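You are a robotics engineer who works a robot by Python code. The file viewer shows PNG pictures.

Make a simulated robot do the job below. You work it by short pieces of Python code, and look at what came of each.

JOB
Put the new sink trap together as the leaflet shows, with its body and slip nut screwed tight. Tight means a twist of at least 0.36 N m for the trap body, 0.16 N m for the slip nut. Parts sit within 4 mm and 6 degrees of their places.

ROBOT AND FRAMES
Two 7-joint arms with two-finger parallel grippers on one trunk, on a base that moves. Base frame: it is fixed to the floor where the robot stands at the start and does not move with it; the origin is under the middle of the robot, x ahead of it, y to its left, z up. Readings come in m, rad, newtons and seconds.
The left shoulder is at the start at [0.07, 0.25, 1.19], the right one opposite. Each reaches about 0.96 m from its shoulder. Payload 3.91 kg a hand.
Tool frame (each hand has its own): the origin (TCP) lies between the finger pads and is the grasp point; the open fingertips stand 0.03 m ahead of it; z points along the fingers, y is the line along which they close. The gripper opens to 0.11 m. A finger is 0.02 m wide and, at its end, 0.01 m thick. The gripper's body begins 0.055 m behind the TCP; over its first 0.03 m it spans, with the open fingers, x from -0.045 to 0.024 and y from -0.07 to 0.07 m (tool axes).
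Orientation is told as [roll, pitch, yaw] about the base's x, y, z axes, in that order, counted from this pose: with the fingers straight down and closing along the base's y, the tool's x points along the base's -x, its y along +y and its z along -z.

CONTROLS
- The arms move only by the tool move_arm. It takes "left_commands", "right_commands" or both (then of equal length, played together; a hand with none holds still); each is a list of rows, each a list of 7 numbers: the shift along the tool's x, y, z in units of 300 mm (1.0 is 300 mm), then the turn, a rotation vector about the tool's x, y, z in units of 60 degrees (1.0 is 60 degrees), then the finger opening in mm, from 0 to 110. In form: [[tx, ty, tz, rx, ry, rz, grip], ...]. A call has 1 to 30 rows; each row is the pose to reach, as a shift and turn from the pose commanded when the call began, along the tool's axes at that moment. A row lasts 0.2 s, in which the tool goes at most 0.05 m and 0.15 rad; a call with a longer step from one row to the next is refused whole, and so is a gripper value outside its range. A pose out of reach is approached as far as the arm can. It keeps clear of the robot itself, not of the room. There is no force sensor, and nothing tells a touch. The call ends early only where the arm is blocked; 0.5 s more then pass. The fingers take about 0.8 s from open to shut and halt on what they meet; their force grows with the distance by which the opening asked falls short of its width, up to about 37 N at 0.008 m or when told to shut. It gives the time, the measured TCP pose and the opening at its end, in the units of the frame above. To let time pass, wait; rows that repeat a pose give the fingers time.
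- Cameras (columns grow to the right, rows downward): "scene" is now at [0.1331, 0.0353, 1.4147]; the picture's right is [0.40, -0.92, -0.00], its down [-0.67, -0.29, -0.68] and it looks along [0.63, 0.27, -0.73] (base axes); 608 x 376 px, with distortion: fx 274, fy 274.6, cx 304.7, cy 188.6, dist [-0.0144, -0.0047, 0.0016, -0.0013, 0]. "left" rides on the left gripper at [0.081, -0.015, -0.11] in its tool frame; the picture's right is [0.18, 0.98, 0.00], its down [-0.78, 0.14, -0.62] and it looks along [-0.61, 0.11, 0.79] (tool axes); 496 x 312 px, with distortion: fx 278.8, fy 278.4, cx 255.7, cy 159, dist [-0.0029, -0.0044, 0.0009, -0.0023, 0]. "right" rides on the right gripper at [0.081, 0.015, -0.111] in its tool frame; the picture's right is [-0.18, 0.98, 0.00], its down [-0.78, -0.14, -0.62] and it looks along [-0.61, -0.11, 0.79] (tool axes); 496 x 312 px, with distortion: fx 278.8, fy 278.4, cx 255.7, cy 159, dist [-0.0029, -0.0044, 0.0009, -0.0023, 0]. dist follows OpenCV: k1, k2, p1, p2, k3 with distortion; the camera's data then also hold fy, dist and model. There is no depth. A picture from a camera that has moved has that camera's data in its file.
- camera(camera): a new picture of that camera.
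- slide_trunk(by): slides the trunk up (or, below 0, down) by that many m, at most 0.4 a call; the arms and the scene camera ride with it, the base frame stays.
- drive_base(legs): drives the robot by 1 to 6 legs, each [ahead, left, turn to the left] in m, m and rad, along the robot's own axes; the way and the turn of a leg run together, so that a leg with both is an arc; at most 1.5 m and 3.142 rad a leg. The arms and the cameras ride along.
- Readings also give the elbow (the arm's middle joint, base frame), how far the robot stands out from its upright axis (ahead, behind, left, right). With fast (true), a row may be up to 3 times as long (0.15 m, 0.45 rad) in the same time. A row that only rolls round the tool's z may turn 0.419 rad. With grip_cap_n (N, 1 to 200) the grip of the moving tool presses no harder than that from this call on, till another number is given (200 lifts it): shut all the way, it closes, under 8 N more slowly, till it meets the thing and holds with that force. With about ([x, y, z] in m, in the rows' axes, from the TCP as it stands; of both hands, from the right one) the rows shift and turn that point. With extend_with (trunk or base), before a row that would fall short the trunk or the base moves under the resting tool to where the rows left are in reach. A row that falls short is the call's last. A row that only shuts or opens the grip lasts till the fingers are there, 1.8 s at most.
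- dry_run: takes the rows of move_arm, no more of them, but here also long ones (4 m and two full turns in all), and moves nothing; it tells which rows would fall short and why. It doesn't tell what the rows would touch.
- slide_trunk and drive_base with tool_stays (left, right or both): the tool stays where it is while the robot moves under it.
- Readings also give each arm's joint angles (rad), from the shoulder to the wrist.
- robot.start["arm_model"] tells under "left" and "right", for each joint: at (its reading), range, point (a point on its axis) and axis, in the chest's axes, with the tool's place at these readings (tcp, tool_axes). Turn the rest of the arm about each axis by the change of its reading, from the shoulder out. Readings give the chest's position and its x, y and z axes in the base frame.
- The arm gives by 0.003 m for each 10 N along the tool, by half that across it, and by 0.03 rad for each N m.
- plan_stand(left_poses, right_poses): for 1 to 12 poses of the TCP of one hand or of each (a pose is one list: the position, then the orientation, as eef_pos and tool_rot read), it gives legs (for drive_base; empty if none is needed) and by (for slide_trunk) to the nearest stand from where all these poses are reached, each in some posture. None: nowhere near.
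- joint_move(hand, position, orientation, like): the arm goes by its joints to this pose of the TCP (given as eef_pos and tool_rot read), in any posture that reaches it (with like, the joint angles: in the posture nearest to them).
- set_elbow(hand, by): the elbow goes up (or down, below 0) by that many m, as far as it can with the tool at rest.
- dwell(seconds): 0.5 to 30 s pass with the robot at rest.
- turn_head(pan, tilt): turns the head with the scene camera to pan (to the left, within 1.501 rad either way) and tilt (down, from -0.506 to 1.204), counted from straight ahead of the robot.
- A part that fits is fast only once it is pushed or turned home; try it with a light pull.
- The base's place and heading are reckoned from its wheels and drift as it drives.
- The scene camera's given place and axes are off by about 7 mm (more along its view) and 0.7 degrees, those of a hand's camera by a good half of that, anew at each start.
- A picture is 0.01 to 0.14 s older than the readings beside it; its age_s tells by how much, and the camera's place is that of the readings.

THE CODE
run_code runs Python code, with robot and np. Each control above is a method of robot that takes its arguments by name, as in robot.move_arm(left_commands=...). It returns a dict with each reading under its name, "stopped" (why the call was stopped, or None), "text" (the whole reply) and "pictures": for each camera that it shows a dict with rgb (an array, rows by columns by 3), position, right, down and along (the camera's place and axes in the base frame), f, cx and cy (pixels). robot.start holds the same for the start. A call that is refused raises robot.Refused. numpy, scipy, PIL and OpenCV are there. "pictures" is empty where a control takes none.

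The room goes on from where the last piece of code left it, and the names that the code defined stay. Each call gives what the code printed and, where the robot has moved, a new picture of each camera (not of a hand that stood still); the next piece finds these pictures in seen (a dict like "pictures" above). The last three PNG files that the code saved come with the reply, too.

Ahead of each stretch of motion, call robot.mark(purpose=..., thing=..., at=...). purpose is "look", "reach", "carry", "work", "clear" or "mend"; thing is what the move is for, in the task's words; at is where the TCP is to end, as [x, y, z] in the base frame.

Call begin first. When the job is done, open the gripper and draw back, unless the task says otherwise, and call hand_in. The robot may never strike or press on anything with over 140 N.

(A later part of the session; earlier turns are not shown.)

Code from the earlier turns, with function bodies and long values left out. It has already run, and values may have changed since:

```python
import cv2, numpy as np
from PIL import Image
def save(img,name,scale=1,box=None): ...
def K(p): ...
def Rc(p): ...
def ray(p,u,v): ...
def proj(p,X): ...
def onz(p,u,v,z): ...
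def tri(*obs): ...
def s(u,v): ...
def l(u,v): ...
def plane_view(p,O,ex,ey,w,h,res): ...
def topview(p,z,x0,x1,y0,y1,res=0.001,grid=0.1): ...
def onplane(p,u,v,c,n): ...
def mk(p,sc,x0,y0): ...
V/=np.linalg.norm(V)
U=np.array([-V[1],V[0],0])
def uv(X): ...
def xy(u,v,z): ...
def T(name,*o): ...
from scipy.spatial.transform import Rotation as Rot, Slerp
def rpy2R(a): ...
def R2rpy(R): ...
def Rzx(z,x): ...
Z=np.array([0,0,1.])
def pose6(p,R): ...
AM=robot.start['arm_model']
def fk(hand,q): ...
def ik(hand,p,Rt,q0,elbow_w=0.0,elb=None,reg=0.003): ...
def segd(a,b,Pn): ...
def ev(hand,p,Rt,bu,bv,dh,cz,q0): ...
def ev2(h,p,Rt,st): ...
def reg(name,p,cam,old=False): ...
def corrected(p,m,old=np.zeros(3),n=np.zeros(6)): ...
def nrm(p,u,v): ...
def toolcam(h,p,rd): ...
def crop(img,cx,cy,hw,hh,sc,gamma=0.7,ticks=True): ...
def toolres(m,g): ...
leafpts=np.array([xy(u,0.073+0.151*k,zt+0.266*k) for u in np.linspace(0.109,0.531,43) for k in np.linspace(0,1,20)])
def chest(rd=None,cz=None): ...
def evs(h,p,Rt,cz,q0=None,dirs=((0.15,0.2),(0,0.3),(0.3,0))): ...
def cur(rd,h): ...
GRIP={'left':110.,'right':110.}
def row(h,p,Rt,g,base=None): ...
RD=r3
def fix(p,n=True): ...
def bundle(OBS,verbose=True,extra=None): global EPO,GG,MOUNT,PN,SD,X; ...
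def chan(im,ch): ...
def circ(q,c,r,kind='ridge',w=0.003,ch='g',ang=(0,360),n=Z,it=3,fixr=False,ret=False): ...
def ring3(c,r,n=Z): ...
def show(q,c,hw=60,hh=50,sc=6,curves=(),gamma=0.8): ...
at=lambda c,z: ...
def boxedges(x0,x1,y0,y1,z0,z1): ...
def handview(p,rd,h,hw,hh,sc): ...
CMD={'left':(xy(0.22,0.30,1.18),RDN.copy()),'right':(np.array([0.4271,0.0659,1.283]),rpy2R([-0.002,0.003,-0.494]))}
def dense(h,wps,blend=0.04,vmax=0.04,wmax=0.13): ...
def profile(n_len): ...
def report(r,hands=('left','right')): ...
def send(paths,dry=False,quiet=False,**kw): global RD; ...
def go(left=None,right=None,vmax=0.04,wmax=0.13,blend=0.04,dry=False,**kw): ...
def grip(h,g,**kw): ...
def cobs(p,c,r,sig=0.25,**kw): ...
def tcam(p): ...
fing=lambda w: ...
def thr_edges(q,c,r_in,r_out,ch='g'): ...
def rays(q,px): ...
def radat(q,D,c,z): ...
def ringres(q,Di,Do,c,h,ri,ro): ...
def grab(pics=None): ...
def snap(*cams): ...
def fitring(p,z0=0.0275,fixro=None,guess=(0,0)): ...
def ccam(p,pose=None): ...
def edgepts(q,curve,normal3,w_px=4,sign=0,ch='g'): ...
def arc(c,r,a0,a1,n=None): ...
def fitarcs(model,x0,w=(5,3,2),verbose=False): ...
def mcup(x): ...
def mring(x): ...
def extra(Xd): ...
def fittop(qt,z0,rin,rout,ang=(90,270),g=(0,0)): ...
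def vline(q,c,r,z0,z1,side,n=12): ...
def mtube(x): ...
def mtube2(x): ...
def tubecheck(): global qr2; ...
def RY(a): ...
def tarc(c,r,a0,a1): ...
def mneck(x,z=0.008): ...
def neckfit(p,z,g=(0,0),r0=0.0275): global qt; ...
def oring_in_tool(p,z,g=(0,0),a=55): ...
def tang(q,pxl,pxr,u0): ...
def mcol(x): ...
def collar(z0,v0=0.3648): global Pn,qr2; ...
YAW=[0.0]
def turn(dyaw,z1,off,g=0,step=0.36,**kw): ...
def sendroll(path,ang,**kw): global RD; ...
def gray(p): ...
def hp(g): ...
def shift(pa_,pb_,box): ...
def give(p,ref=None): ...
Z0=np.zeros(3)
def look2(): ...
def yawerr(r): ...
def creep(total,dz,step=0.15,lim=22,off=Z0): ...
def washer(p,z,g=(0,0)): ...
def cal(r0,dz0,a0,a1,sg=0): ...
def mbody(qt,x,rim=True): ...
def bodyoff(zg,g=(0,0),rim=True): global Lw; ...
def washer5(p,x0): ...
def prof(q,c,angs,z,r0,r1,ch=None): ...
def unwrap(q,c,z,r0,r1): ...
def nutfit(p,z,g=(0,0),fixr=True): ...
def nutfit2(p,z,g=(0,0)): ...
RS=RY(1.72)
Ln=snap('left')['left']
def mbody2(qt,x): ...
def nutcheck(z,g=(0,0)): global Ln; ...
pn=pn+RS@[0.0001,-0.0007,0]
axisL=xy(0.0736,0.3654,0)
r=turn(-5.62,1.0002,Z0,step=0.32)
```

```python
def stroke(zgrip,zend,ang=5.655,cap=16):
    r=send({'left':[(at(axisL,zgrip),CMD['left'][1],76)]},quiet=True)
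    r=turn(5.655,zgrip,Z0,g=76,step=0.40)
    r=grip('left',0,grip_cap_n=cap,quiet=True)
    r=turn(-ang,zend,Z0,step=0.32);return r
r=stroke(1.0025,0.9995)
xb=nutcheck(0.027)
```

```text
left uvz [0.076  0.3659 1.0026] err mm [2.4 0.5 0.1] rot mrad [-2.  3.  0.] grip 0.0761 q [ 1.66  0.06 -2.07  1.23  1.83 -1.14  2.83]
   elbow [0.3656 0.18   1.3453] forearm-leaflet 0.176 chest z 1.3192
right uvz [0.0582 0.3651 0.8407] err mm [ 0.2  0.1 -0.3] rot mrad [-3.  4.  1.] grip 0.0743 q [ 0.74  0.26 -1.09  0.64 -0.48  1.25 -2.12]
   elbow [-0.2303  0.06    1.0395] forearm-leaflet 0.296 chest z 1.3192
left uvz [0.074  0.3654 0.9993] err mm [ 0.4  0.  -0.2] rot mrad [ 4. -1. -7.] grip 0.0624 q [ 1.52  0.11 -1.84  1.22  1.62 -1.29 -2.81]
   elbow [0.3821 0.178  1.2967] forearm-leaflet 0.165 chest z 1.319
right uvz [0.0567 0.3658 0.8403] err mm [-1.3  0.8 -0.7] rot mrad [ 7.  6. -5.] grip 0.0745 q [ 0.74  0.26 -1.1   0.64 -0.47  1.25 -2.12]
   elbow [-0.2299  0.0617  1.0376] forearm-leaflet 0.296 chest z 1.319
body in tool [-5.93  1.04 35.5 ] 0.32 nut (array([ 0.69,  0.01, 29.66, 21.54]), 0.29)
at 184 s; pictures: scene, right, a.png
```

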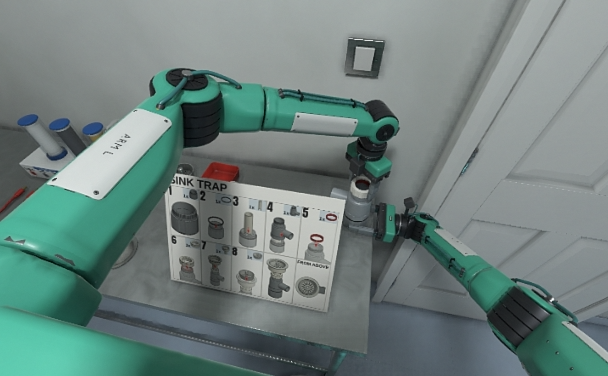

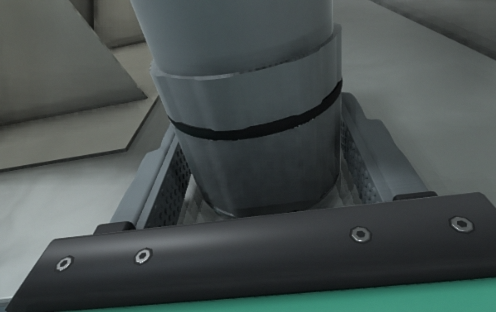

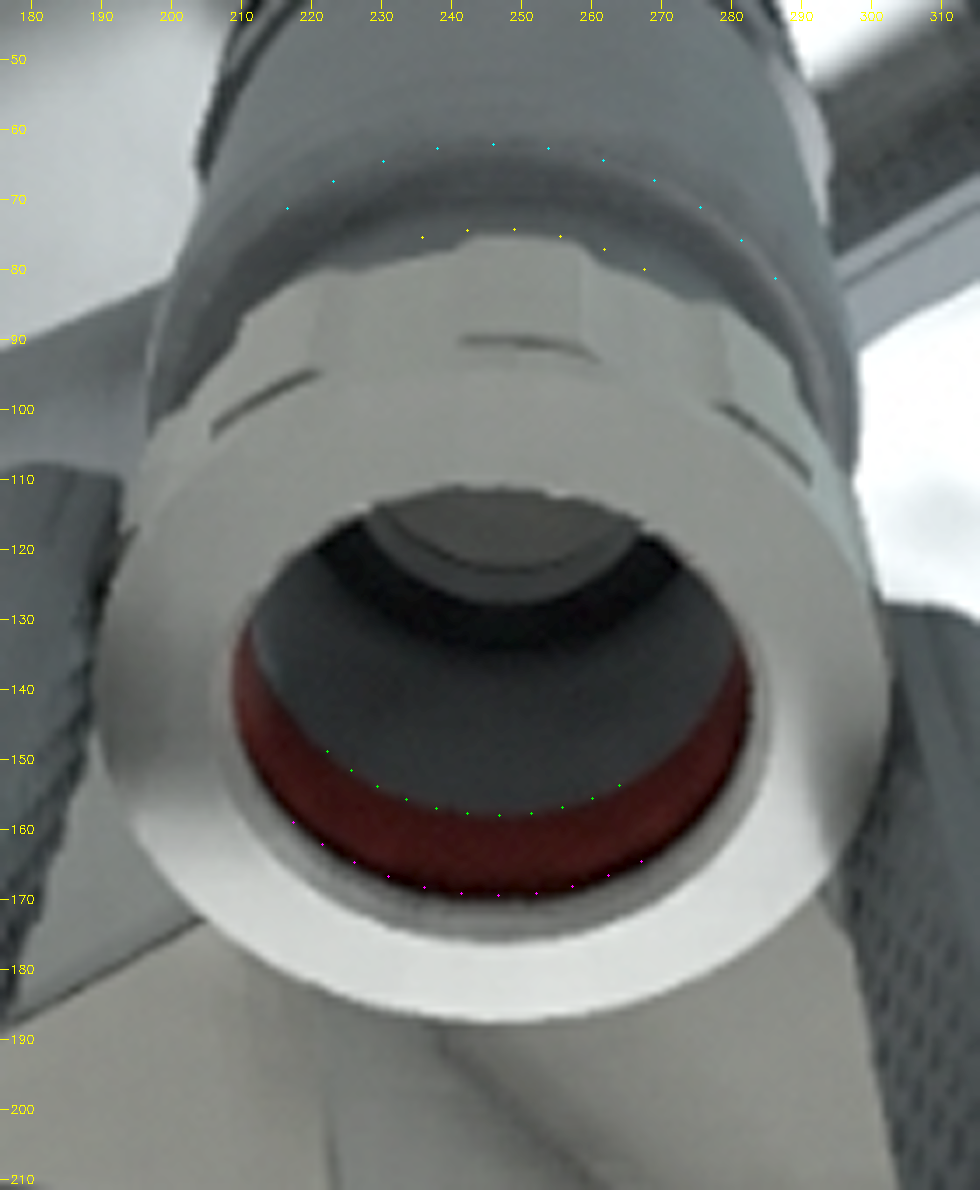

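```python
r=send({'left':[(at(axisL,1.0),CMD['left'][1],76)]},quiet=True)
r=turn(5.655,0.9998,np.array([-0.0008,0,0])*-1*0+Z0,g=76,step=0.40)
Ln=snap('left')['left']
def nutz(p):
    qt=tcam(p)
    def m(x):
        c=np.array(x);return [(qt,*tarc(c,0.03042,110,250),0),(qt,*tarc(c,0.0215,-70,70),1),(qt,*tarc(c,0.0215,140,220),0)]
    best=min((fitarcs(m,[x0,0,0.012],w=(3,2,1.5)) for x0 in (-0.002,0,0.002)),key=lambda o:o[1]);return best[0],best[1]
xn,res=nutz(Ln);print(xn*1e3,res)
Image.fromarray(show(tcam(Ln),[0,0,0.02],70,70,7,[ring3(xn,0.03042),ring3(xn,0.0215)],gamma=0.7)).save('a.png')
```

```text
left uvz [0.0735 0.366  0.9992] err mm [-0.1  0.6 -0.6] rot mrad [6. 1. 5.] grip 0.0761 q [ 1.63  0.06 -2.05  1.22  1.81 -1.16  2.84]
   elbow [0.363  0.1829 1.3362] forearm-leaflet 0.174 chest z 1.3208
right uvz [0.0579 0.3648 0.8412] err mm [-0.1 -0.2  0.2] rot mrad [-2.  4.  3.] grip 0.0745 q [ 0.74  0.26 -1.1   0.62 -0.47  1.26 -2.13]
   elbow [-0.229   0.0609  1.0398] forearm-leaflet 0.295 chest z 1.3208
[ 0.8776  1.2665 10.6856] 0.11992540110903299
at 188 s; pictures: scene, right, left, a.png
```

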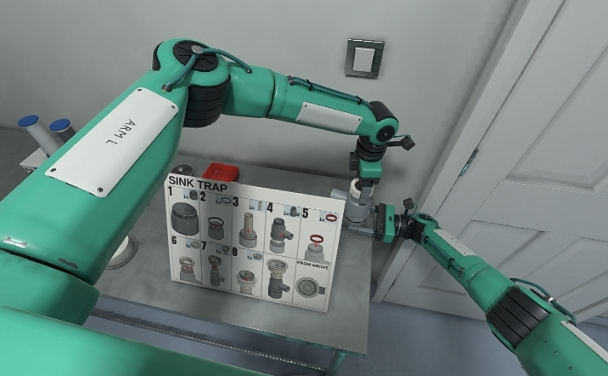

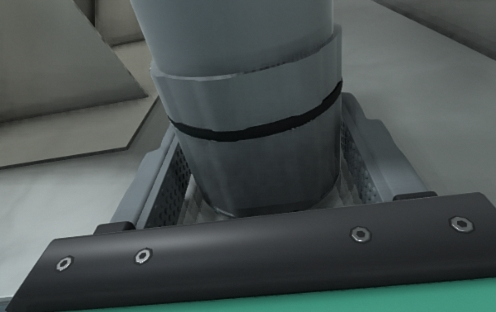

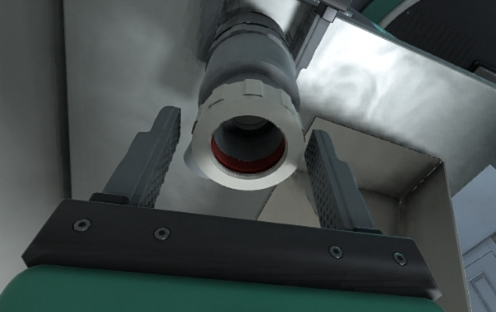

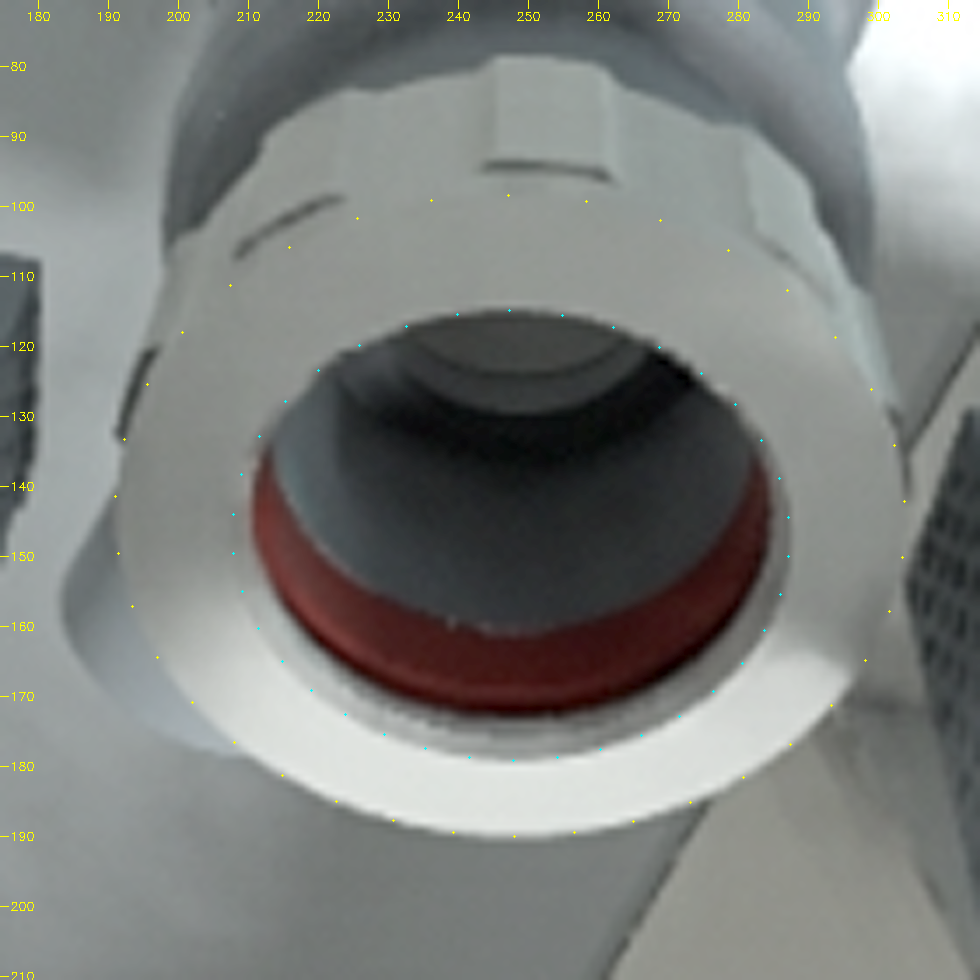

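```python
r=grip('left',0,grip_cap_n=18,quiet=True)
r=turn(-3.4,0.9980,Z0,step=0.32)
Ln=snap('left')['left'];xn,res=nutz(Ln);print(xn*1e3,res)
Image.fromarray(show(tcam(Ln),[0,0,0.02],70,70,7,[ring3(xn,0.03042),ring3(xn,0.0215)],gamma=0.7)).save('a.png')
```

```text
left uvz [0.0732 0.3656 0.9973] err mm [-0.4  0.2 -0.7] rot mrad [-6.  1. -3.] grip 0.0615 q [ 1.56  0.1  -1.91  1.23  1.66 -1.24 -0.55]
   elbow [0.3793 0.184  1.3056] forearm-leaflet 0.166 chest z 1.318
right uvz [0.0573 0.3647 0.8417] err mm [-0.7 -0.3  0.7] rot mrad [ 1. -1.  1.] grip 0.0744 q [ 0.74  0.27 -1.1   0.66 -0.47  1.24 -2.11]
   elbow [-0.2343  0.0592  1.0365] forearm-leaflet 0.298 chest z 1.318
[ 2.3881 -0.0529  9.3304] 0.14033433792952826
at 192 s; pictures: scene, right, left, a.png
```

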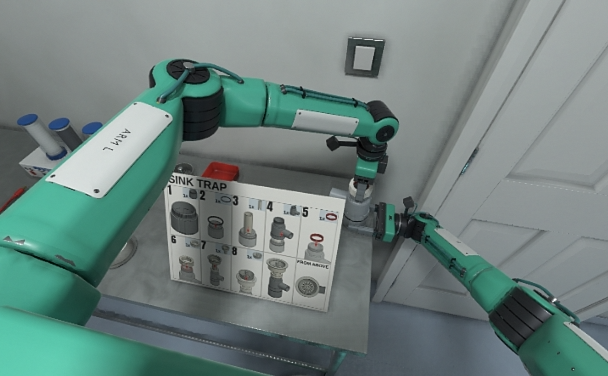

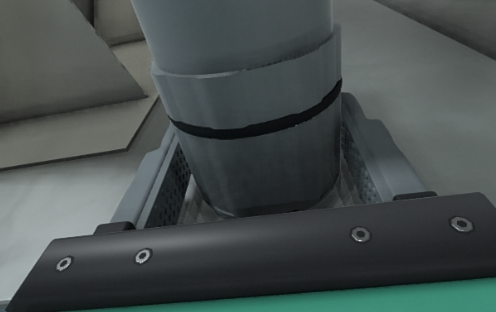

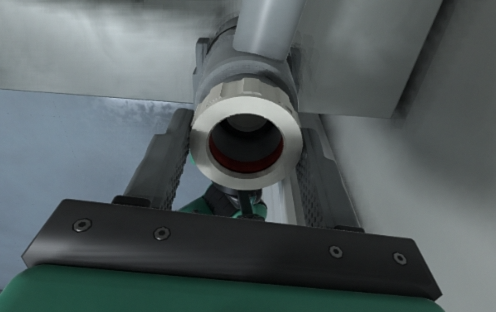

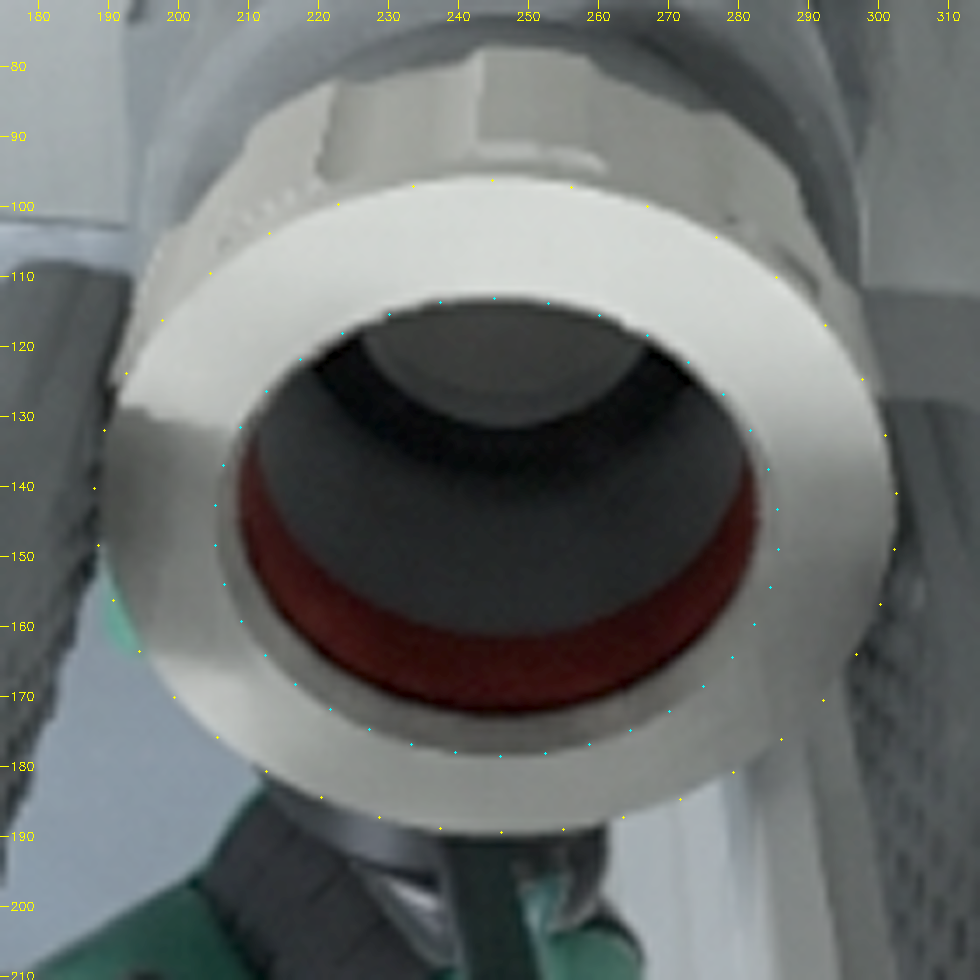

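```python
r=creep(2.25,0.001,step=0.25,lim=14) if False else None
def creep2(total,dz,step,lim):
    n=int(round(total/step))
    for i in range(n):
        z=CMD['left'][0][2]-dz/n;ps=[(at(axisL,z),RY(YAW[0]-step*k),0) for k in ((0.5,1.0) if step>0.3 else (1.0,))]
        r=send({'left':ps},quiet=True);YAW[0]-=step;e=yawerr(r);print(round(YAW[0],2),'give mrad',np.round(e,1),'grip',r['left_grip_width'],'z',r['left_eef_pos'][2],'j7',r['left_joint angles'][6])
        if e[0]-e[1]>lim or r['stopped']: break
    return r
r=creep2(2.28,0.001,0.38,12)
Ln=snap('left')['left'];xn,res=nutz(Ln);print(xn*1e3,res)
Image.fromarray(show(tcam(Ln),[0,0,0.02],70,70,7,[ring3(xn,0.03042),ring3(xn,0.0215)],gamma=0.7)).save('a.png')
```

```text
-2.02 give mrad [-2.7 -1.1] grip 0.0615 z 0.997 j7 -0.927
-2.4 give mrad [-0.7 -3.1] grip 0.0613 z 0.9956 j7 -1.309
-2.78 give mrad [-1.9 -1.1] grip 0.0613 z 0.9953 j7 -1.689
-3.16 give mrad [-4.8 -2.1] grip 0.0613 z 0.9951 j7 -2.077
-3.54 give mrad [ 1.1 -3.1] grip 0.0613 z 0.9962 j7 -2.447
-3.92 give mrad [ 0.2 -1.1] grip 0.0613 z 0.9961 j7 -2.829
[ 1.1849  0.1118 10.5793] 0.11640083219317826
at 197 s; pictures: scene, right, left, a.png
```

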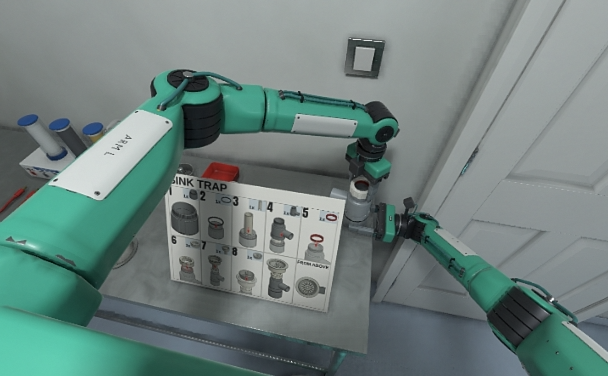

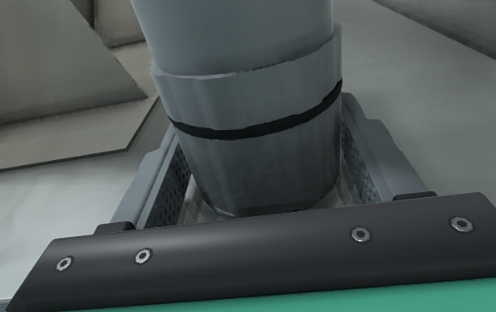

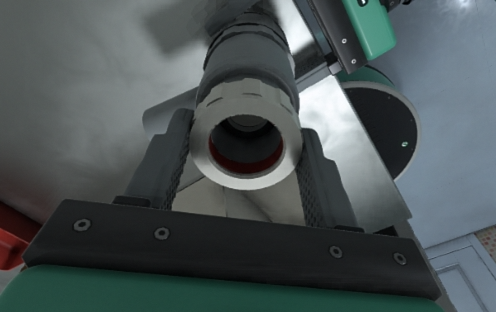

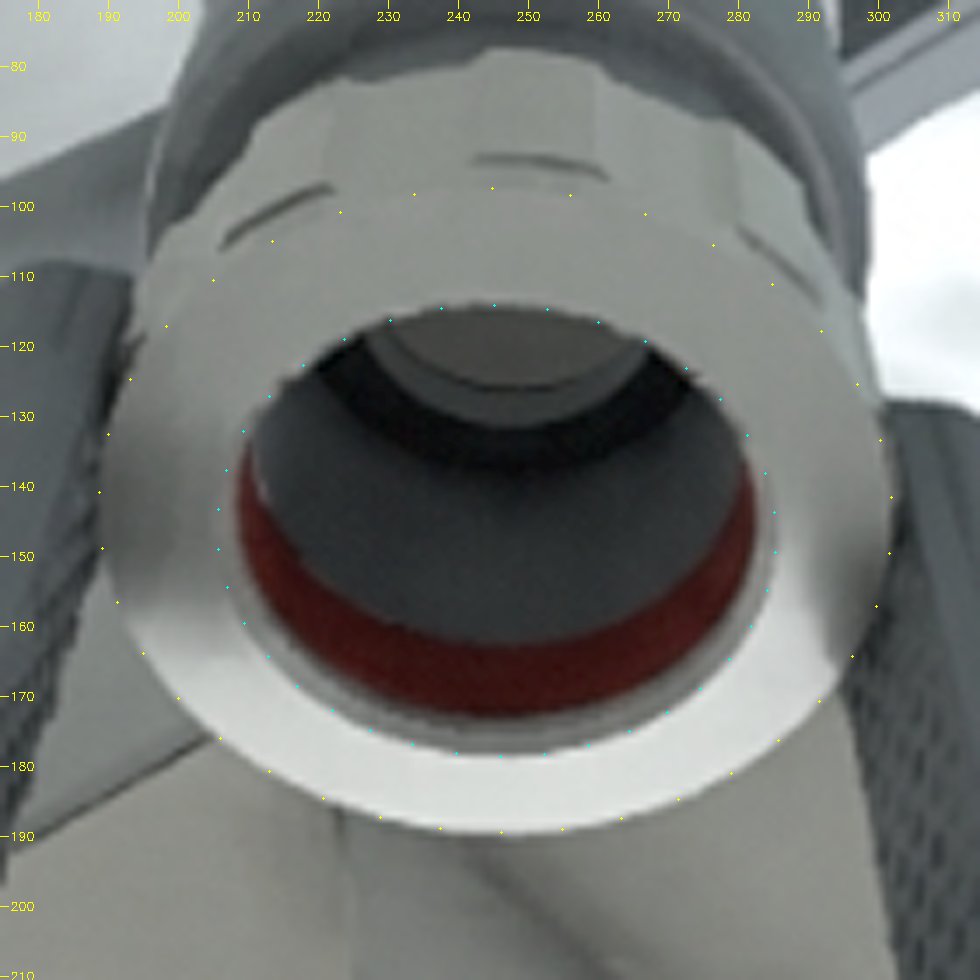

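```python
import inspect
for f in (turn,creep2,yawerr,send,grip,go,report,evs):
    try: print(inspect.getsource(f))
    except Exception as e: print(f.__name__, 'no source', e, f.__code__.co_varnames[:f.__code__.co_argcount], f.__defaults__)
print(CMD, GRIP, YAW, Z0 if 'Z0' in globals() else None, axisL)
P=snap('left','right','scene')
print(type(P))
```

```text
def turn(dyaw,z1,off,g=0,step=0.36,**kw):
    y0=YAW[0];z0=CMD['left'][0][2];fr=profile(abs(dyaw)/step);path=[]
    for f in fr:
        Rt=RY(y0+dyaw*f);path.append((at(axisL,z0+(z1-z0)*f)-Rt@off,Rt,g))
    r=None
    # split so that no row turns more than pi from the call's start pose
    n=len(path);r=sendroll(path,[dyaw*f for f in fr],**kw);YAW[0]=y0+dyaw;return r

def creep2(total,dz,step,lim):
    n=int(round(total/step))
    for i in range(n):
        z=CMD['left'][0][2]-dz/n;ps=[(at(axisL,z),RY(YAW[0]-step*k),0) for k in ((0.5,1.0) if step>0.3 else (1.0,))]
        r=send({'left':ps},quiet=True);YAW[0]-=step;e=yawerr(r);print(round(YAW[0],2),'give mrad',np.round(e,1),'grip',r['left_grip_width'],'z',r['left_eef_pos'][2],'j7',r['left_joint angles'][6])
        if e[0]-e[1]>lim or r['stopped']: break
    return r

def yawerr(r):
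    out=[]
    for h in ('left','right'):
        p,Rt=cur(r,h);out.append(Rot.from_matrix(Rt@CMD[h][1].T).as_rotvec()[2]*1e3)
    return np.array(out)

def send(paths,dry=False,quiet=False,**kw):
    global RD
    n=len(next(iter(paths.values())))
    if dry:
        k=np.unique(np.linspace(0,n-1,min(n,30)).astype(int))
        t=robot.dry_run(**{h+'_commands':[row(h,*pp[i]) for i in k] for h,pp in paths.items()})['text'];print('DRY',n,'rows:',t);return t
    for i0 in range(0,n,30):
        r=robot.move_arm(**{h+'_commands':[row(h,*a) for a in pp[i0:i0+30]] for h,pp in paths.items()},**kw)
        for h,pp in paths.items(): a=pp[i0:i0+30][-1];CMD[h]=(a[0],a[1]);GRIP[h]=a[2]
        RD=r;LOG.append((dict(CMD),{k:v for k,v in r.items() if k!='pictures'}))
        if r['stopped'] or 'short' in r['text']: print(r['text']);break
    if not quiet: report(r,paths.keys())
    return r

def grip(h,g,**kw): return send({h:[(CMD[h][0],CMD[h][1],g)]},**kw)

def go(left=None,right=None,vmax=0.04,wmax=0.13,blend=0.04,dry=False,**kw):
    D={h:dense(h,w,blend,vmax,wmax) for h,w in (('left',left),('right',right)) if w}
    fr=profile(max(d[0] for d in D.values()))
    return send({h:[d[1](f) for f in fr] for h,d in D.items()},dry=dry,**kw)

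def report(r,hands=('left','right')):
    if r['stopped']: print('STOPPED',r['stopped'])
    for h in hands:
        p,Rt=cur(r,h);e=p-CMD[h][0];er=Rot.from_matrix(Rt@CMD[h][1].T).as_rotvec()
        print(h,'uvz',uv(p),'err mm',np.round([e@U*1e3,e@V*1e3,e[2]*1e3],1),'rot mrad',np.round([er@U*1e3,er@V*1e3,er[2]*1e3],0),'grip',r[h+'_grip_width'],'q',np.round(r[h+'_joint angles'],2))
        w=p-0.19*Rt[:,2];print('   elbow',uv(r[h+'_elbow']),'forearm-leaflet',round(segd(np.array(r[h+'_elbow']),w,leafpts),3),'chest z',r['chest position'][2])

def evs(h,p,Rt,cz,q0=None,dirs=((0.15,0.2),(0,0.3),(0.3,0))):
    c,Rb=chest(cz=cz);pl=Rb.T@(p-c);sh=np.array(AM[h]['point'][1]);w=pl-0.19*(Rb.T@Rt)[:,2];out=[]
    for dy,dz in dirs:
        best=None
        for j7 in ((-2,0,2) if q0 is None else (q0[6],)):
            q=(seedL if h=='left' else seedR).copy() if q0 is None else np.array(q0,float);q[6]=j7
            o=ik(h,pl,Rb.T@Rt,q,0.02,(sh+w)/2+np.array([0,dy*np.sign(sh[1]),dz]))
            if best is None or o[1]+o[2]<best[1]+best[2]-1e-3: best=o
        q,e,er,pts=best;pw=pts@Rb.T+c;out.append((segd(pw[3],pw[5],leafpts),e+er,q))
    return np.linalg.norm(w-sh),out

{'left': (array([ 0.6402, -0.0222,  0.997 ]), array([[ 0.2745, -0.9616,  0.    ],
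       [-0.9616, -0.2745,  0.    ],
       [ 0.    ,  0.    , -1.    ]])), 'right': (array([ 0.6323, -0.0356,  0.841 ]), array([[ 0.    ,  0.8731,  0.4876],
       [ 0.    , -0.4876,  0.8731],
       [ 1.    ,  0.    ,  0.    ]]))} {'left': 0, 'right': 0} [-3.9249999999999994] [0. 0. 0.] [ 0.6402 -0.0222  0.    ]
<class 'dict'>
at 197 s; pictures: none, as the robot has not moved
```

```python
robot.mark(purpose='work',thing='slip nut',at=list(at(axisL,0.9965)))
send({'left':[(at(axisL,0.9965),CMD['left'][1],76)]},quiet=True)
r=turn(9*0.6283,0.9965,Z0,g=76,step=0.40)
r=grip('left',0,grip_cap_n=22)
print(yawerr(r))
r=creep2(1.5,0.0006,0.25,18)
P=snap('left','scene')
```

```text
left uvz [0.074  0.3655 0.996 ] err mm [ 0.4  0.1 -0.5] rot mrad [ 7.  3. -0.] grip 0.0762 q [ 1.63  0.06 -2.04  1.22  1.79 -1.16  2.81]
   elbow [0.3633 0.1818 1.3304] forearm-leaflet 0.171 chest z 1.3166
right uvz [0.0574 0.3643 0.8418] err mm [-0.6 -0.7  0.8] rot mrad [-2.  3.  0.] grip 0.0744 q [ 0.74  0.27 -1.1   0.65 -0.47  1.25 -2.12]
   elbow [-0.2337  0.0623  1.0378] forearm-leaflet 0.298 chest z 1.3166
left uvz [0.0739 0.3653 0.9961] err mm [ 0.3 -0.1 -0.4] rot mrad [ 8.  3. -0.] grip 0.0621 q [ 1.63  0.06 -2.03  1.22  1.8  -1.17  2.81]
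   elbow [0.3692 0.1831 1.3323] forearm-leaflet 0.171 chest z 1.3166
[-0.3514  0.1309]
1.48 give mrad [-4.4  1.1] grip 0.0617 z 0.996 j7 2.557
1.23 give mrad [ 2.6 -0.9] grip 0.0617 z 0.9951 j7 2.314
0.98 give mrad [-0.4 -0.9] grip 0.0617 z 0.9951 j7 2.066
0.73 give mrad [1.6 0.1] grip 0.0617 z 0.996 j7 1.819
0.48 give mrad [ 6.6 -1.9] grip 0.0617 z 0.9957 j7 1.574
0.23 give mrad [8.6 1.1] grip 0.0617 z 0.9948 j7 1.332
at 206 s; pictures: scene, right, left
```

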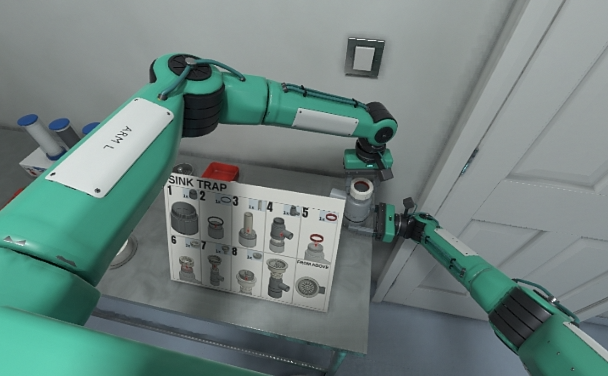

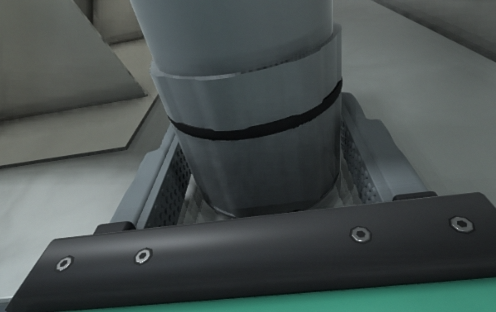

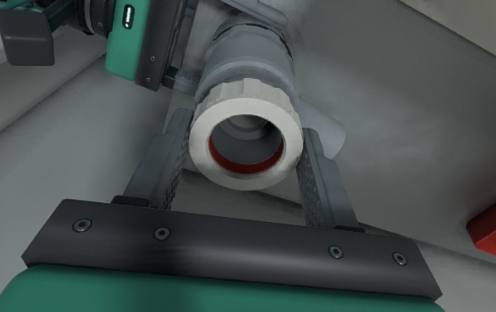

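```python
r=creep2(1.8,0.0006,0.12,20)
P=snap('left','scene')
```

```text
0.11 give mrad [ 4.6 -1.9] grip 0.0617 z 0.9949 j7 1.204
-0.01 give mrad [ 8.6 -1.9] grip 0.0617 z 0.9947 j7 1.093
-0.13 give mrad [ 6.6 -6.9] grip 0.0617 z 0.994 j7 0.97
-0.25 give mrad [ 11.6 -10.9] grip 0.0611 z 0.9948 j7 0.852
at 209 s; pictures: scene, right, left
```

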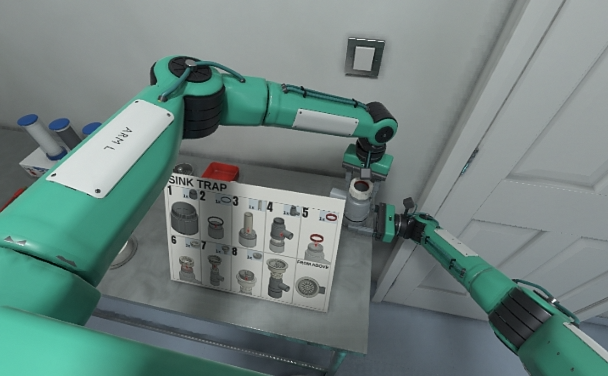

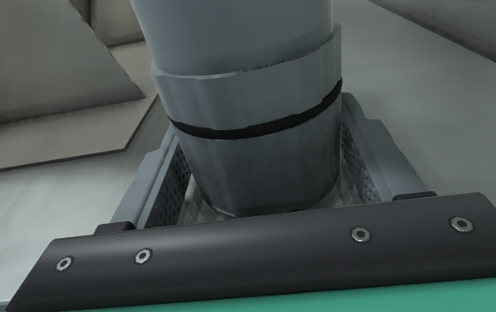

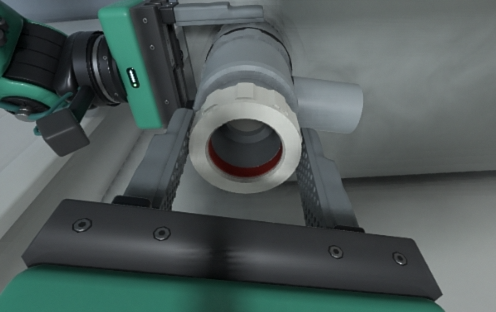

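```python
print(AM['left']['range'])
print(uv(leafpts.min(0)),len(leafpts))
for ang in (-90,-70,-50,-30,0,15,25,35,45,60):
    a=np.radians(ang);zd=np.cos(a)*V+np.sin(a)*U
    Rt=Rzx(zd,-Z);p=at(axisL,1.0)-0.012*zd
    d,o=evs('left',p,Rt,1.317)
    print(ang,round(d,3),[(round(a_,3),round(b,3),np.round(q,1).tolist()) for a_,b,q in o])
```

```text
[[-1.15192, 2.96706], [-0.40143, 2.56563], [-2.56563, 2.56563], [0.03491, 2.51327], [-2.86234, 2.86234], [-2.00713, 2.00713], [-3.00197, 3.00197]]
[0.0447 0.1089 0.815 ] 860
-90 0.666 [(np.float64(0.004), np.float64(0.0), [0.9, 0.4, -1.3, 1.2, 2.8, -0.9, -1.9]), (np.float64(0.004), np.float64(0.001), [0.9, 0.4, -1.3, 1.2, 2.8, -0.9, -1.9]), (np.float64(0.007), np.float64(0.0), [0.9, 0.4, -1.2, 1.2, 2.7, -0.9, -1.8])]
-70 0.609 [(np.float64(0.001), np.float64(0.001), [0.8, 0.5, -1.2, 1.4, 2.8, -0.4, -1.9]), (np.float64(0.002), np.float64(0.001), [0.8, 0.5, -1.2, 1.4, 2.8, -0.4, -1.9]), (np.float64(0.008), np.float64(0.0), [0.7, 0.5, -1.1, 1.4, 2.6, -0.4, -1.8])]
-50 0.565 [(np.float64(0.005), np.float64(0.001), [0.6, 0.4, -1.0, 1.6, 1.0, -0.0, -0.3]), (np.float64(0.005), np.float64(0.001), [0.6, 0.4, -1.0, 1.6, 1.0, -0.0, -0.3]), (np.float64(0.005), np.float64(0.001), [0.5, 0.4, -1.0, 1.6, 1.0, -0.0, -0.3])]
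-30 0.545 [(np.float64(0.003), np.float64(0.0), [1.0, 0.5, -1.7, 1.7, 2.3, 0.8, -1.2]), (np.float64(0.004), np.float64(0.0), [1.3, 0.3, -2.1, 1.7, 2.4, 1.1, -0.9]), (np.float64(0.006), np.float64(0.0), [0.7, 0.4, -1.3, 1.7, 2.3, 0.6, -1.5])]
0 0.567 [(np.float64(0.022), np.float64(0.0), [0.8, 0.2, -1.5, 1.6, 2.4, 1.4, -1.5]), (np.float64(0.023), np.float64(0.0), [1.3, 0.1, -2.1, 1.6, 2.8, 1.6, -1.1]), (np.float64(0.025), np.float64(0.0), [0.6, 0.2, -1.2, 1.6, 2.2, 1.2, -1.7])]
15 0.599 [(np.float64(0.034), np.float64(0.0), [0.7, 0.1, -1.4, 1.5, 2.3, 1.5, -1.6]), (np.float64(0.077), np.float64(0.0), [0.1, -0.4, -0.5, 1.5, 1.5, 0.8, -1.8]), (np.float64(0.04), np.float64(0.0), [0.6, 0.0, -1.1, 1.5, 2.1, 1.4, -1.7])]
25 0.625 [(np.float64(0.04), np.float64(0.0), [0.7, -0.0, -1.3, 1.4, 2.2, 1.6, -1.6]), (np.float64(0.09), np.float64(0.0), [0.2, -0.4, -0.6, 1.4, 1.5, 1.0, -1.8]), (np.float64(0.047), np.float64(0.0), [0.6, -0.1, -1.1, 1.4, 2.0, 1.5, -1.7])]
35 0.654 [(np.float64(0.049), np.float64(0.0), [0.6, -0.1, -1.1, 1.2, 2.1, 1.7, -1.6]), (np.float64(0.093), np.float64(0.0), [0.3, -0.4, -0.6, 1.2, 1.5, 1.3, -1.7]), (np.float64(0.054), np.float64(0.0), [0.6, -0.2, -1.1, 1.2, 2.0, 1.7, -1.6])]
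45 0.685 [(np.float64(0.039), np.float64(0.001), [0.8, -0.2, -1.4, 1.1, -0.7, -2.0, 1.7]), (np.float64(0.039), np.float64(0.001), [0.8, -0.2, -1.4, 1.1, -0.7, -2.0, 1.7]), (np.float64(0.039), np.float64(0.001), [0.8, -0.2, -1.4, 1.1, -0.7, -2.0, 1.7])]
60 0.732 [(np.float64(0.067), np.float64(0.003), [0.7, -0.4, -1.0, 0.7, -1.1, -2.0, 1.7]), (np.float64(0.067), np.float64(0.003), [0.7, -0.4, -1.0, 0.7, -1.1, -2.0, 1.7]), (np.float64(0.067), np.float64(0.003), [0.7, -0.4, -1.0, 0.7, -1.1, -2.0, 1.7])]
at 209 s; pictures: none, as the robot has not moved
```

```python
def RA(az,el,roll):
    # az deg from V toward U, el deg (down negative), roll deg about tool z from camera-up
    a,e=np.radians(az),np.radians(el);hd=np.cos(a)*V+np.sin(a)*U
    z=np.cos(e)*hd+np.sin(e)*Z;x=-np.sin(e)*hd+np.cos(e)*Z
    return Rzx(z,x)@Rot.from_euler('z',roll,degrees=True).as_matrix()
def handpts(g=0.08):
    P=[]
    for x in (-.01,.01):
        for y in (-g/2-.015,g/2+.015):
            for z in (0.03,0,-.03): P.append((x,y,z))
    for x in (-.045,-.01,.025):
        for y in (-.07,-.035,0,.035,.07):
            for z in (-.055,-.085,-.11): P.append((x,y,z))
    for x in (.06,.105):
        for y in (-.04,.01):
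            for z in (-.09,-.135): P.append((x,y,z))
    for a in np.arange(8)*np.pi/4:
        for z in (-.13,-.17,-.21): P.append((.045*np.cos(a),.045*np.sin(a),z))
    return np.array(P)
from scipy.spatial import cKDTree
LT=cKDTree(leafpts)
def follow(h,path,q0,cz=None,extra=None,every=2):
    c,Rb=chest(cz=cz);q=np.array(q0,float)
    for i,(p,Rt,g) in enumerate(path):
        q,e,er,pts=ik(h,Rb.T@(p-c),Rb.T@Rt,q);pw=pts@Rb.T+c
        H=handpts(g/1000)
        if extra is not None: H=np.vstack([H,extra])
        Hw=H@Rt.T+p
        if i%every==0 or i==len(path)-1: print(i,np.round(uv(p),3),'err %.3f'%(e+er),'q',np.round(q,1),'hand-leaf %.3f arm-leaf %.3f minz %.3f maxv %.3f'%(LT.query(Hw)[0].min(),segd(pw[3],pw[5],leafpts),Hw[:,2].min(),max(uv(x)[1] for x in Hw)))
    return q
def mkpath(h,wps,start=None,blend=0.05,vmax=0.04,wmax=0.13):
    sv=(CMD[h],GRIP[h])
    if start: CMD[h]=(start[0],start[1]);GRIP[h]=start[2]
    d=dense(h,wps,blend,vmax,wmax);CMD[h],GRIP[h]=sv
    return [d[1](f) for f in profile(d[0])]
Rn=CMD['left'][1]
for roll in (-180,180):
    pass
xd=Rn[:,0];print('camera dir az',np.degrees(np.arctan2(xd@U,xd@V)))
print(np.round(RD['left_joint angles'],2))
Tp=xy(0.731,0.111,0.867);AZ=31;RG=RA(AZ,0,0);zd=RG[:,2]
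for az in (31,):
    print(evs('left',Tp-0.014*zd,RG,1.317))
    for q0 in ([1.0,0.5,-1.5,1.6,1.5,-0.5,-2],[1.0,0.5,-1.5,1.6,-1.5,0.5,1]):
        print(evs('left',Tp-0.014*zd,RG,1.317,q0=q0))
```

```text
camera dir az 165.65886638787552
[ 1.57  0.09 -1.94  1.22  1.7  -1.22  0.85]
(np.float64(0.5489961384195435), [(np.float64(0.17435796855392857), np.float64(0.00040784090281047517), array([ 0.8414,  1.2591, -2.2079,  1.6621, -0.8284, -1.6063, -0.3704])), (np.float64(0.17435947096040696), np.float64(0.0004076685092672935), array([ 0.9873,  1.2156, -2.4096,  1.6621, -0.767 , -1.6559, -0.3219])), (np.float64(0.1743236204973757), np.float64(0.0004526187764921283), array([ 0.701 ,  1.2841, -2.0259,  1.662 , -0.8727, -1.5673, -0.4047]))])
(np.float64(0.5489961384195435), [(np.float64(0.17437438702448876), np.float64(0.00044730538272384985), array([ 0.689 ,  1.2861, -2.0105,  1.6623, -0.8761, -1.5638, -0.4074])), (np.float64(0.1743801993693433), np.float64(0.0004565409578414425), array([ 0.7864,  1.2707, -2.1354,  1.6623, -0.847 , -1.5899, -0.385 ])), (np.float64(0.17433583772246228), np.float64(0.0004510205129663661), array([ 0.5675,  1.2986, -1.8584,  1.6621, -0.9079, -1.5341, -0.4315]))])
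(np.float64(0.5489961384195435), [(np.float64(0.1745049346888388), np.float64(0.00035695776065181625), array([ 0.5336,  1.3013, -1.8166,  1.662 , -0.9167, -1.5258, -0.437 ])), (np.float64(0.1745156572927703), np.float64(0.0003831571558439538), array([ 0.605 ,  1.2957, -1.9052,  1.662 , -0.8991, -1.5427, -0.4237])), (np.float64(0.1744603508626533), np.float64(0.00031374966970110815), array([ 0.4227,  1.3064, -1.6803,  1.6618, -0.9425, -1.5003, -0.4561]))])
at 209 s; pictures: none, as the robot has not moved
```

```python
def aer(Rt):
    z=Rt[:,2];az=np.degrees(np.arctan2(z@U,z@V));el=np.degrees(np.arcsin(np.clip(z[2],-1,1)))
    ro=Rot.from_matrix(RA(az,el,0).T@Rt).as_rotvec()[2];return np.round([az,el,np.degrees(ro)])
c_,Rb_=chest()
def jint(qa,qb,n=9):
    for f in np.linspace(0,1,n):
        q=np.array(qa)*(1-f)+np.array(qb)*f;t,Rq,pts=fk('left',q)
        print(np.round(uv(Rb_@t+c_),3),aer(Rb_@Rq),'elbow',np.round(uv(Rb_@pts[3]+c_),2),np.round(q,1))
qa=RD['left_joint angles'];qb=[0.84,1.26,-2.21,1.66,-0.83,-1.6,-0.37]
print('shoulder',uv(Rb_@np.array(AM['left']['point'][1])+c_))
jint(qa,qb)
for lift in (0.16,):
  for ang in (-80,-65,-50,-35,-20):
    Rt=RA(ang,0,180);p=at(axisL,1.0+lift)-0.014*Rt[:,2]
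    for q0 in ([0.8,0.5,-1.2,1.4,-0.5,-0.6,1.5],[0.8,0.5,-1.2,1.4,2.0,-0.6,-1.5]):
        d,o=evs('left',p,Rt,1.317,q0=q0,dirs=((0.3,0),(0.2,-0.2)))
        print(lift,ang,round(d,3),[(round(float(a_),3),round(float(b),3),np.round(q,1).tolist()) for a_,b,q in o])
```

```text
shoulder [ 0.3514 -0.2152  1.32  ]
[0.075 0.362 0.997] [-108.  -90.   86.] elbow [0.38 0.18 1.31] [ 1.6  0.1 -1.9  1.2  1.7 -1.2  0.9]
[0.196 0.385 0.935] [ 61. -76. -95.] elbow [0.43 0.17 1.28] [ 1.5  0.2 -2.   1.3  1.4 -1.3  0.7]
[0.315 0.386 0.886] [ 62. -62. -83.] elbow [0.49 0.15 1.24] [ 1.4  0.4 -2.   1.3  1.1 -1.3  0.5]
[0.426 0.368 0.851] [ 62. -48. -70.] elbow [0.54 0.12 1.21] [ 1.3  0.5 -2.   1.4  0.8 -1.4  0.4]
[0.523 0.333 0.83 ] [ 59. -35. -57.] elbow [0.59 0.08 1.2 ] [ 1.2  0.7 -2.1  1.4  0.4 -1.4  0.2]
[0.603 0.286 0.823] [ 55. -23. -43.] elbow [0.64 0.03 1.19] [ 1.1  0.8 -2.1  1.5  0.1 -1.5  0.1]
[0.663 0.229 0.829] [ 49. -13. -29.] elbow [ 0.67 -0.02  1.19] [ 1.   1.  -2.1  1.6 -0.2 -1.5 -0.1]
[0.703 0.166 0.844] [ 41.  -6. -15.] elbow [ 0.71 -0.07  1.2 ] [ 0.9  1.1 -2.2  1.6 -0.5 -1.6 -0.2]
[0.724 0.098 0.868] [31. -0.  0.] elbow [ 0.73 -0.13  1.22] [ 0.8  1.3 -2.2  1.7 -0.8 -1.6 -0.4]
0.16 -80 0.573 [(0.087, 0.0, [1.1, 0.6, -1.3, 1.6, -0.3, 0.5, 1.5]), (0.065, 0.0, [1.0, 0.5, -1.1, 1.6, -0.7, 0.5, 1.8])]
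0.16 -80 0.573 [(0.072, 0.0, [1.0, 0.6, -1.2, 1.6, 2.6, -0.5, -1.4]), (0.046, 0.0, [0.8, 0.5, -0.9, 1.6, 2.1, -0.7, -1.2])]
0.16 -65 0.527 [(0.081, 0.0, [1.1, 0.6, -1.3, 1.7, -0.4, 0.1, 1.6]), (0.08, 0.001, [1.1, 0.6, -1.3, 1.7, -0.5, 0.1, 1.7])]
0.16 -65 0.527 [(0.078, 0.0, [1.1, 0.6, -1.3, 1.7, 2.3, -0.1, -1.2]), (0.054, 0.001, [0.8, 0.5, -0.9, 1.7, 1.6, -0.4, -0.7])]
0.16 -50 0.492 [(0.08, 0.0, [1.1, 0.6, -1.4, 1.9, -0.4, -0.3, 1.6]), (0.075, 0.0, [1.0, 0.6, -1.2, 1.9, -0.1, -0.3, 1.2])]
0.16 -50 0.492 [(0.061, 0.001, [0.6, 0.4, -0.7, 1.9, 0.7, -0.4, 0.0]), (0.058, 0.001, [0.5, 0.2, -0.6, 1.9, 0.8, -0.6, -0.2])]
0.16 -35 0.471 [(0.083, 0.0, [1.1, 0.5, -1.4, 1.9, -0.4, -0.7, 1.5]), (0.081, 0.0, [0.8, 0.5, -1.1, 1.9, -0.2, -0.6, 1.1])]
0.16 -35 0.471 [(0.083, 0.0, [1.1, 0.5, -1.4, 1.9, 2.8, 0.7, -1.6]), (0.082, 0.001, [0.9, 0.5, -1.2, 1.9, 2.8, 0.7, -1.9])]
0.16 -20 0.468 [(0.094, 0.0, [1.0, 0.4, -1.4, 1.9, -0.4, -1.1, 1.5]), (0.092, 0.0, [0.7, 0.3, -1.0, 1.9, -0.4, -0.9, 1.1])]
0.16 -20 0.468 [(0.094, 0.0, [1.0, 0.4, -1.4, 1.9, 2.7, 1.1, -1.7]), (0.092, 0.0, [0.7, 0.3, -1.0, 1.9, 2.7, 0.9, -2.1])]
at 209 s; pictures: none, as the robot has not moved
```

```python
Tax=xy(0.731,0.111,0)
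pre=at(Tax,0.905)-0.085*zd
W1=[(at(axisL,1.065),Rn,76),(xy(0.20,0.355,1.185),RA(60,-70,-88),76),(xy(0.50,0.20,1.17),RA(55,-35,-50),72),(xy(0.66,0.04,1.02),RA(38,-8,-12),72),(pre,RG,72)]
st=(CMD['left'][0],CMD['left'][1],76)
p1=mkpath('left',W1,start=st);print(len(p1))
q=follow('left',p1,RD['left_joint angles'],every=3)
gp=at(Tax,0.868)-0.014*zd
p2=mkpath('left',[(gp,RG,72)],start=(pre,RG,72));q=follow('left',p2,q,every=9)
LIFT=0.21;RI=RA(-50,0,180);ip=at(axisL,0.984+LIFT+0.055+0.02)-0.014*RI[:,2]
W3=[(gp+0.07*Z,RG,0),(xy(0.66,0.10,1.13),RA(15,0,35),0),(xy(0.42,0.20,1.28),RA(-15,0,110),0),(ip+0.01*Z,RI,0)]
p3=mkpath('left',W3,start=(gp,RG,0));print(len(p3))
th=np.arange(8)*np.pi/4
tpts=np.vstack([np.c_[np.full(8,-0.048),0.057*np.cos(th),0.014+0.057*np.sin(th)],np.c_[np.full(8,0.055),0.02*np.cos(th),0.014+0.02*np.sin(th)]])
q=follow('left',p3,q,extra=tpts,every=3)
p4=mkpath('left',[(ip-0.065*Z,RI,0)],start=(ip+0.01*Z,RI,0));q=follow('left',p4,q,extra=tpts,every=9)
send({'left':p1},dry=True)
```

```text
27
0 [0.074 0.365 1.01 ] err 0.000 q [ 1.6  0.1 -1.9  1.2  1.7 -1.2  0.8] hand-leaf 0.046 arm-leaf 0.177 minz 0.980 maxv 0.426
3 [0.114 0.362 1.104] err 0.000 q [ 1.8  0.2 -1.9  1.4  1.7 -1.4  0.8] hand-leaf 0.109 arm-leaf 0.247 minz 1.068 maxv 0.426
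6 [0.202 0.35  1.176] err 0.000 q [ 1.9  0.3 -2.   1.6  1.6 -1.5  0.6] hand-leaf 0.108 arm-leaf 0.289 minz 1.129 maxv 0.414
9 [0.305 0.301 1.18 ] err 0.000 q [ 2.   0.5 -2.1  1.9  1.5 -1.6  0.5] hand-leaf 0.065 arm-leaf 0.261 minz 1.126 maxv 0.365
12 [0.41  0.247 1.175] err 0.000 q [ 2.2  0.7 -2.3  2.2  1.2 -1.6  0.3] hand-leaf 0.038 arm-leaf 0.233 minz 1.118 maxv 0.305
15 [0.507 0.19  1.159] err 0.000 q [ 2.2  0.9 -2.5  2.4  0.8 -1.7  0.1] hand-leaf 0.060 arm-leaf 0.221 minz 1.105 maxv 0.249
18 [0.575 0.125 1.1  ] err 0.000 q [ 1.9  1.4 -2.5  2.5  0.  -1.8 -0.4] hand-leaf 0.061 arm-leaf 0.230 minz 1.049 maxv 0.185
21 [0.64  0.061 1.038] err 0.000 q [ 1.5  1.7 -2.5  2.4 -0.6 -1.6 -0.6] hand-leaf 0.108 arm-leaf 0.261 minz 0.986 maxv 0.117
24 [0.679 0.039 0.94 ] err 0.000 q [ 1.2  1.4 -2.5  2.  -0.9 -1.7 -0.4] hand-leaf 0.097 arm-leaf 0.237 minz 0.893 maxv 0.092
26 [0.687 0.038 0.905] err 0.000 q [ 1.   1.3 -2.5  1.9 -0.8 -1.8 -0.4] hand-leaf 0.092 arm-leaf 0.225 minz 0.860 maxv 0.090
0 [0.694 0.049 0.899] err 0.000 q [ 1.1  1.3 -2.5  1.8 -0.8 -1.8 -0.4] hand-leaf 0.089 arm-leaf 0.215 minz 0.854 maxv 0.101
3 [0.724 0.099 0.868] err 0.000 q [ 1.   1.2 -2.5  1.7 -0.7 -1.7 -0.3] hand-leaf 0.083 arm-leaf 0.175 minz 0.823 maxv 0.151
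30
0 [0.724 0.099 0.882] err 0.000 q [ 1.1  1.2 -2.5  1.7 -0.8 -1.7 -0.3] hand-leaf 0.086 arm-leaf 0.180 minz 0.834 maxv 0.166
3 [0.706 0.099 0.991] err 0.000 q [ 1.3  1.6 -2.4  2.  -1.  -1.4 -0.7] hand-leaf 0.110 arm-leaf 0.229 minz 0.933 maxv 0.163
6 [0.669 0.1   1.101] err 0.000 q [ 1.3  1.9 -2.1  2.3 -1.1 -1.  -1.2] hand-leaf 0.134 arm-leaf 0.286 minz 1.026 maxv 0.161
9 [0.61  0.121 1.161] err 0.000 q [ 1.2  1.9 -2.   2.4 -1.1 -0.9 -1.7] hand-leaf 0.112 arm-leaf 0.291 minz 1.073 maxv 0.187
12 [0.543 0.149 1.203] err 0.000 q [ 1.2  1.9 -1.8  2.5 -1.  -0.9 -2.1] hand-leaf 0.087 arm-leaf 0.282 minz 1.113 maxv 0.221
15 [0.476 0.177 1.245] err 0.032 q [ 1.3  1.7 -1.7  2.5 -0.8 -0.7 -2.7] hand-leaf 0.113 arm-leaf 0.268 minz 1.167 maxv 0.254
18 [0.403 0.208 1.278] err 0.037 q [-0.3  1.9  0.   2.5 -0.6 -0.8 -2.9] hand-leaf 0.139 arm-leaf 0.265 minz 1.202 maxv 0.288
21 [0.307 0.252 1.28 ] err 0.000 q [-0.7  2.3  0.4  2.4 -0.7 -1.1 -3. ] hand-leaf 0.126 arm-leaf 0.231 minz 1.189 maxv 0.329
24 [0.211 0.298 1.279] err 0.099 q [-0.8  2.5  0.4  2.2 -0.8 -1.  -3. ] hand-leaf 0.093 arm-leaf 0.197 minz 1.169 maxv 0.373
27 [0.114 0.343 1.279] err 0.245 q [-1.   2.5  0.8  1.9 -1.2 -0.6 -3. ] hand-leaf 0.093 arm-leaf 0.212 minz 1.170 maxv 0.412
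29 [0.084 0.356 1.279] err 0.257 q [-1.1  2.5  0.9  1.8 -1.4 -0.4 -3. ] hand-leaf 0.094 arm-leaf 0.229 minz 1.174 maxv 0.422
0 [0.084 0.356 1.266] err 0.263 q [-1.1  2.5  0.9  1.8 -1.4 -0.4 -3. ] hand-leaf 0.081 arm-leaf 0.220 minz 1.161 maxv 0.422
3 [0.084 0.356 1.204] err 0.299 q [-1.1  2.5  0.8  1.9 -1.4 -0.5 -3. ] hand-leaf 0.024 arm-leaf 0.180 minz 1.099 maxv 0.422
DRY 27 rows: every row is in reach
at 209 s; pictures: scene
```

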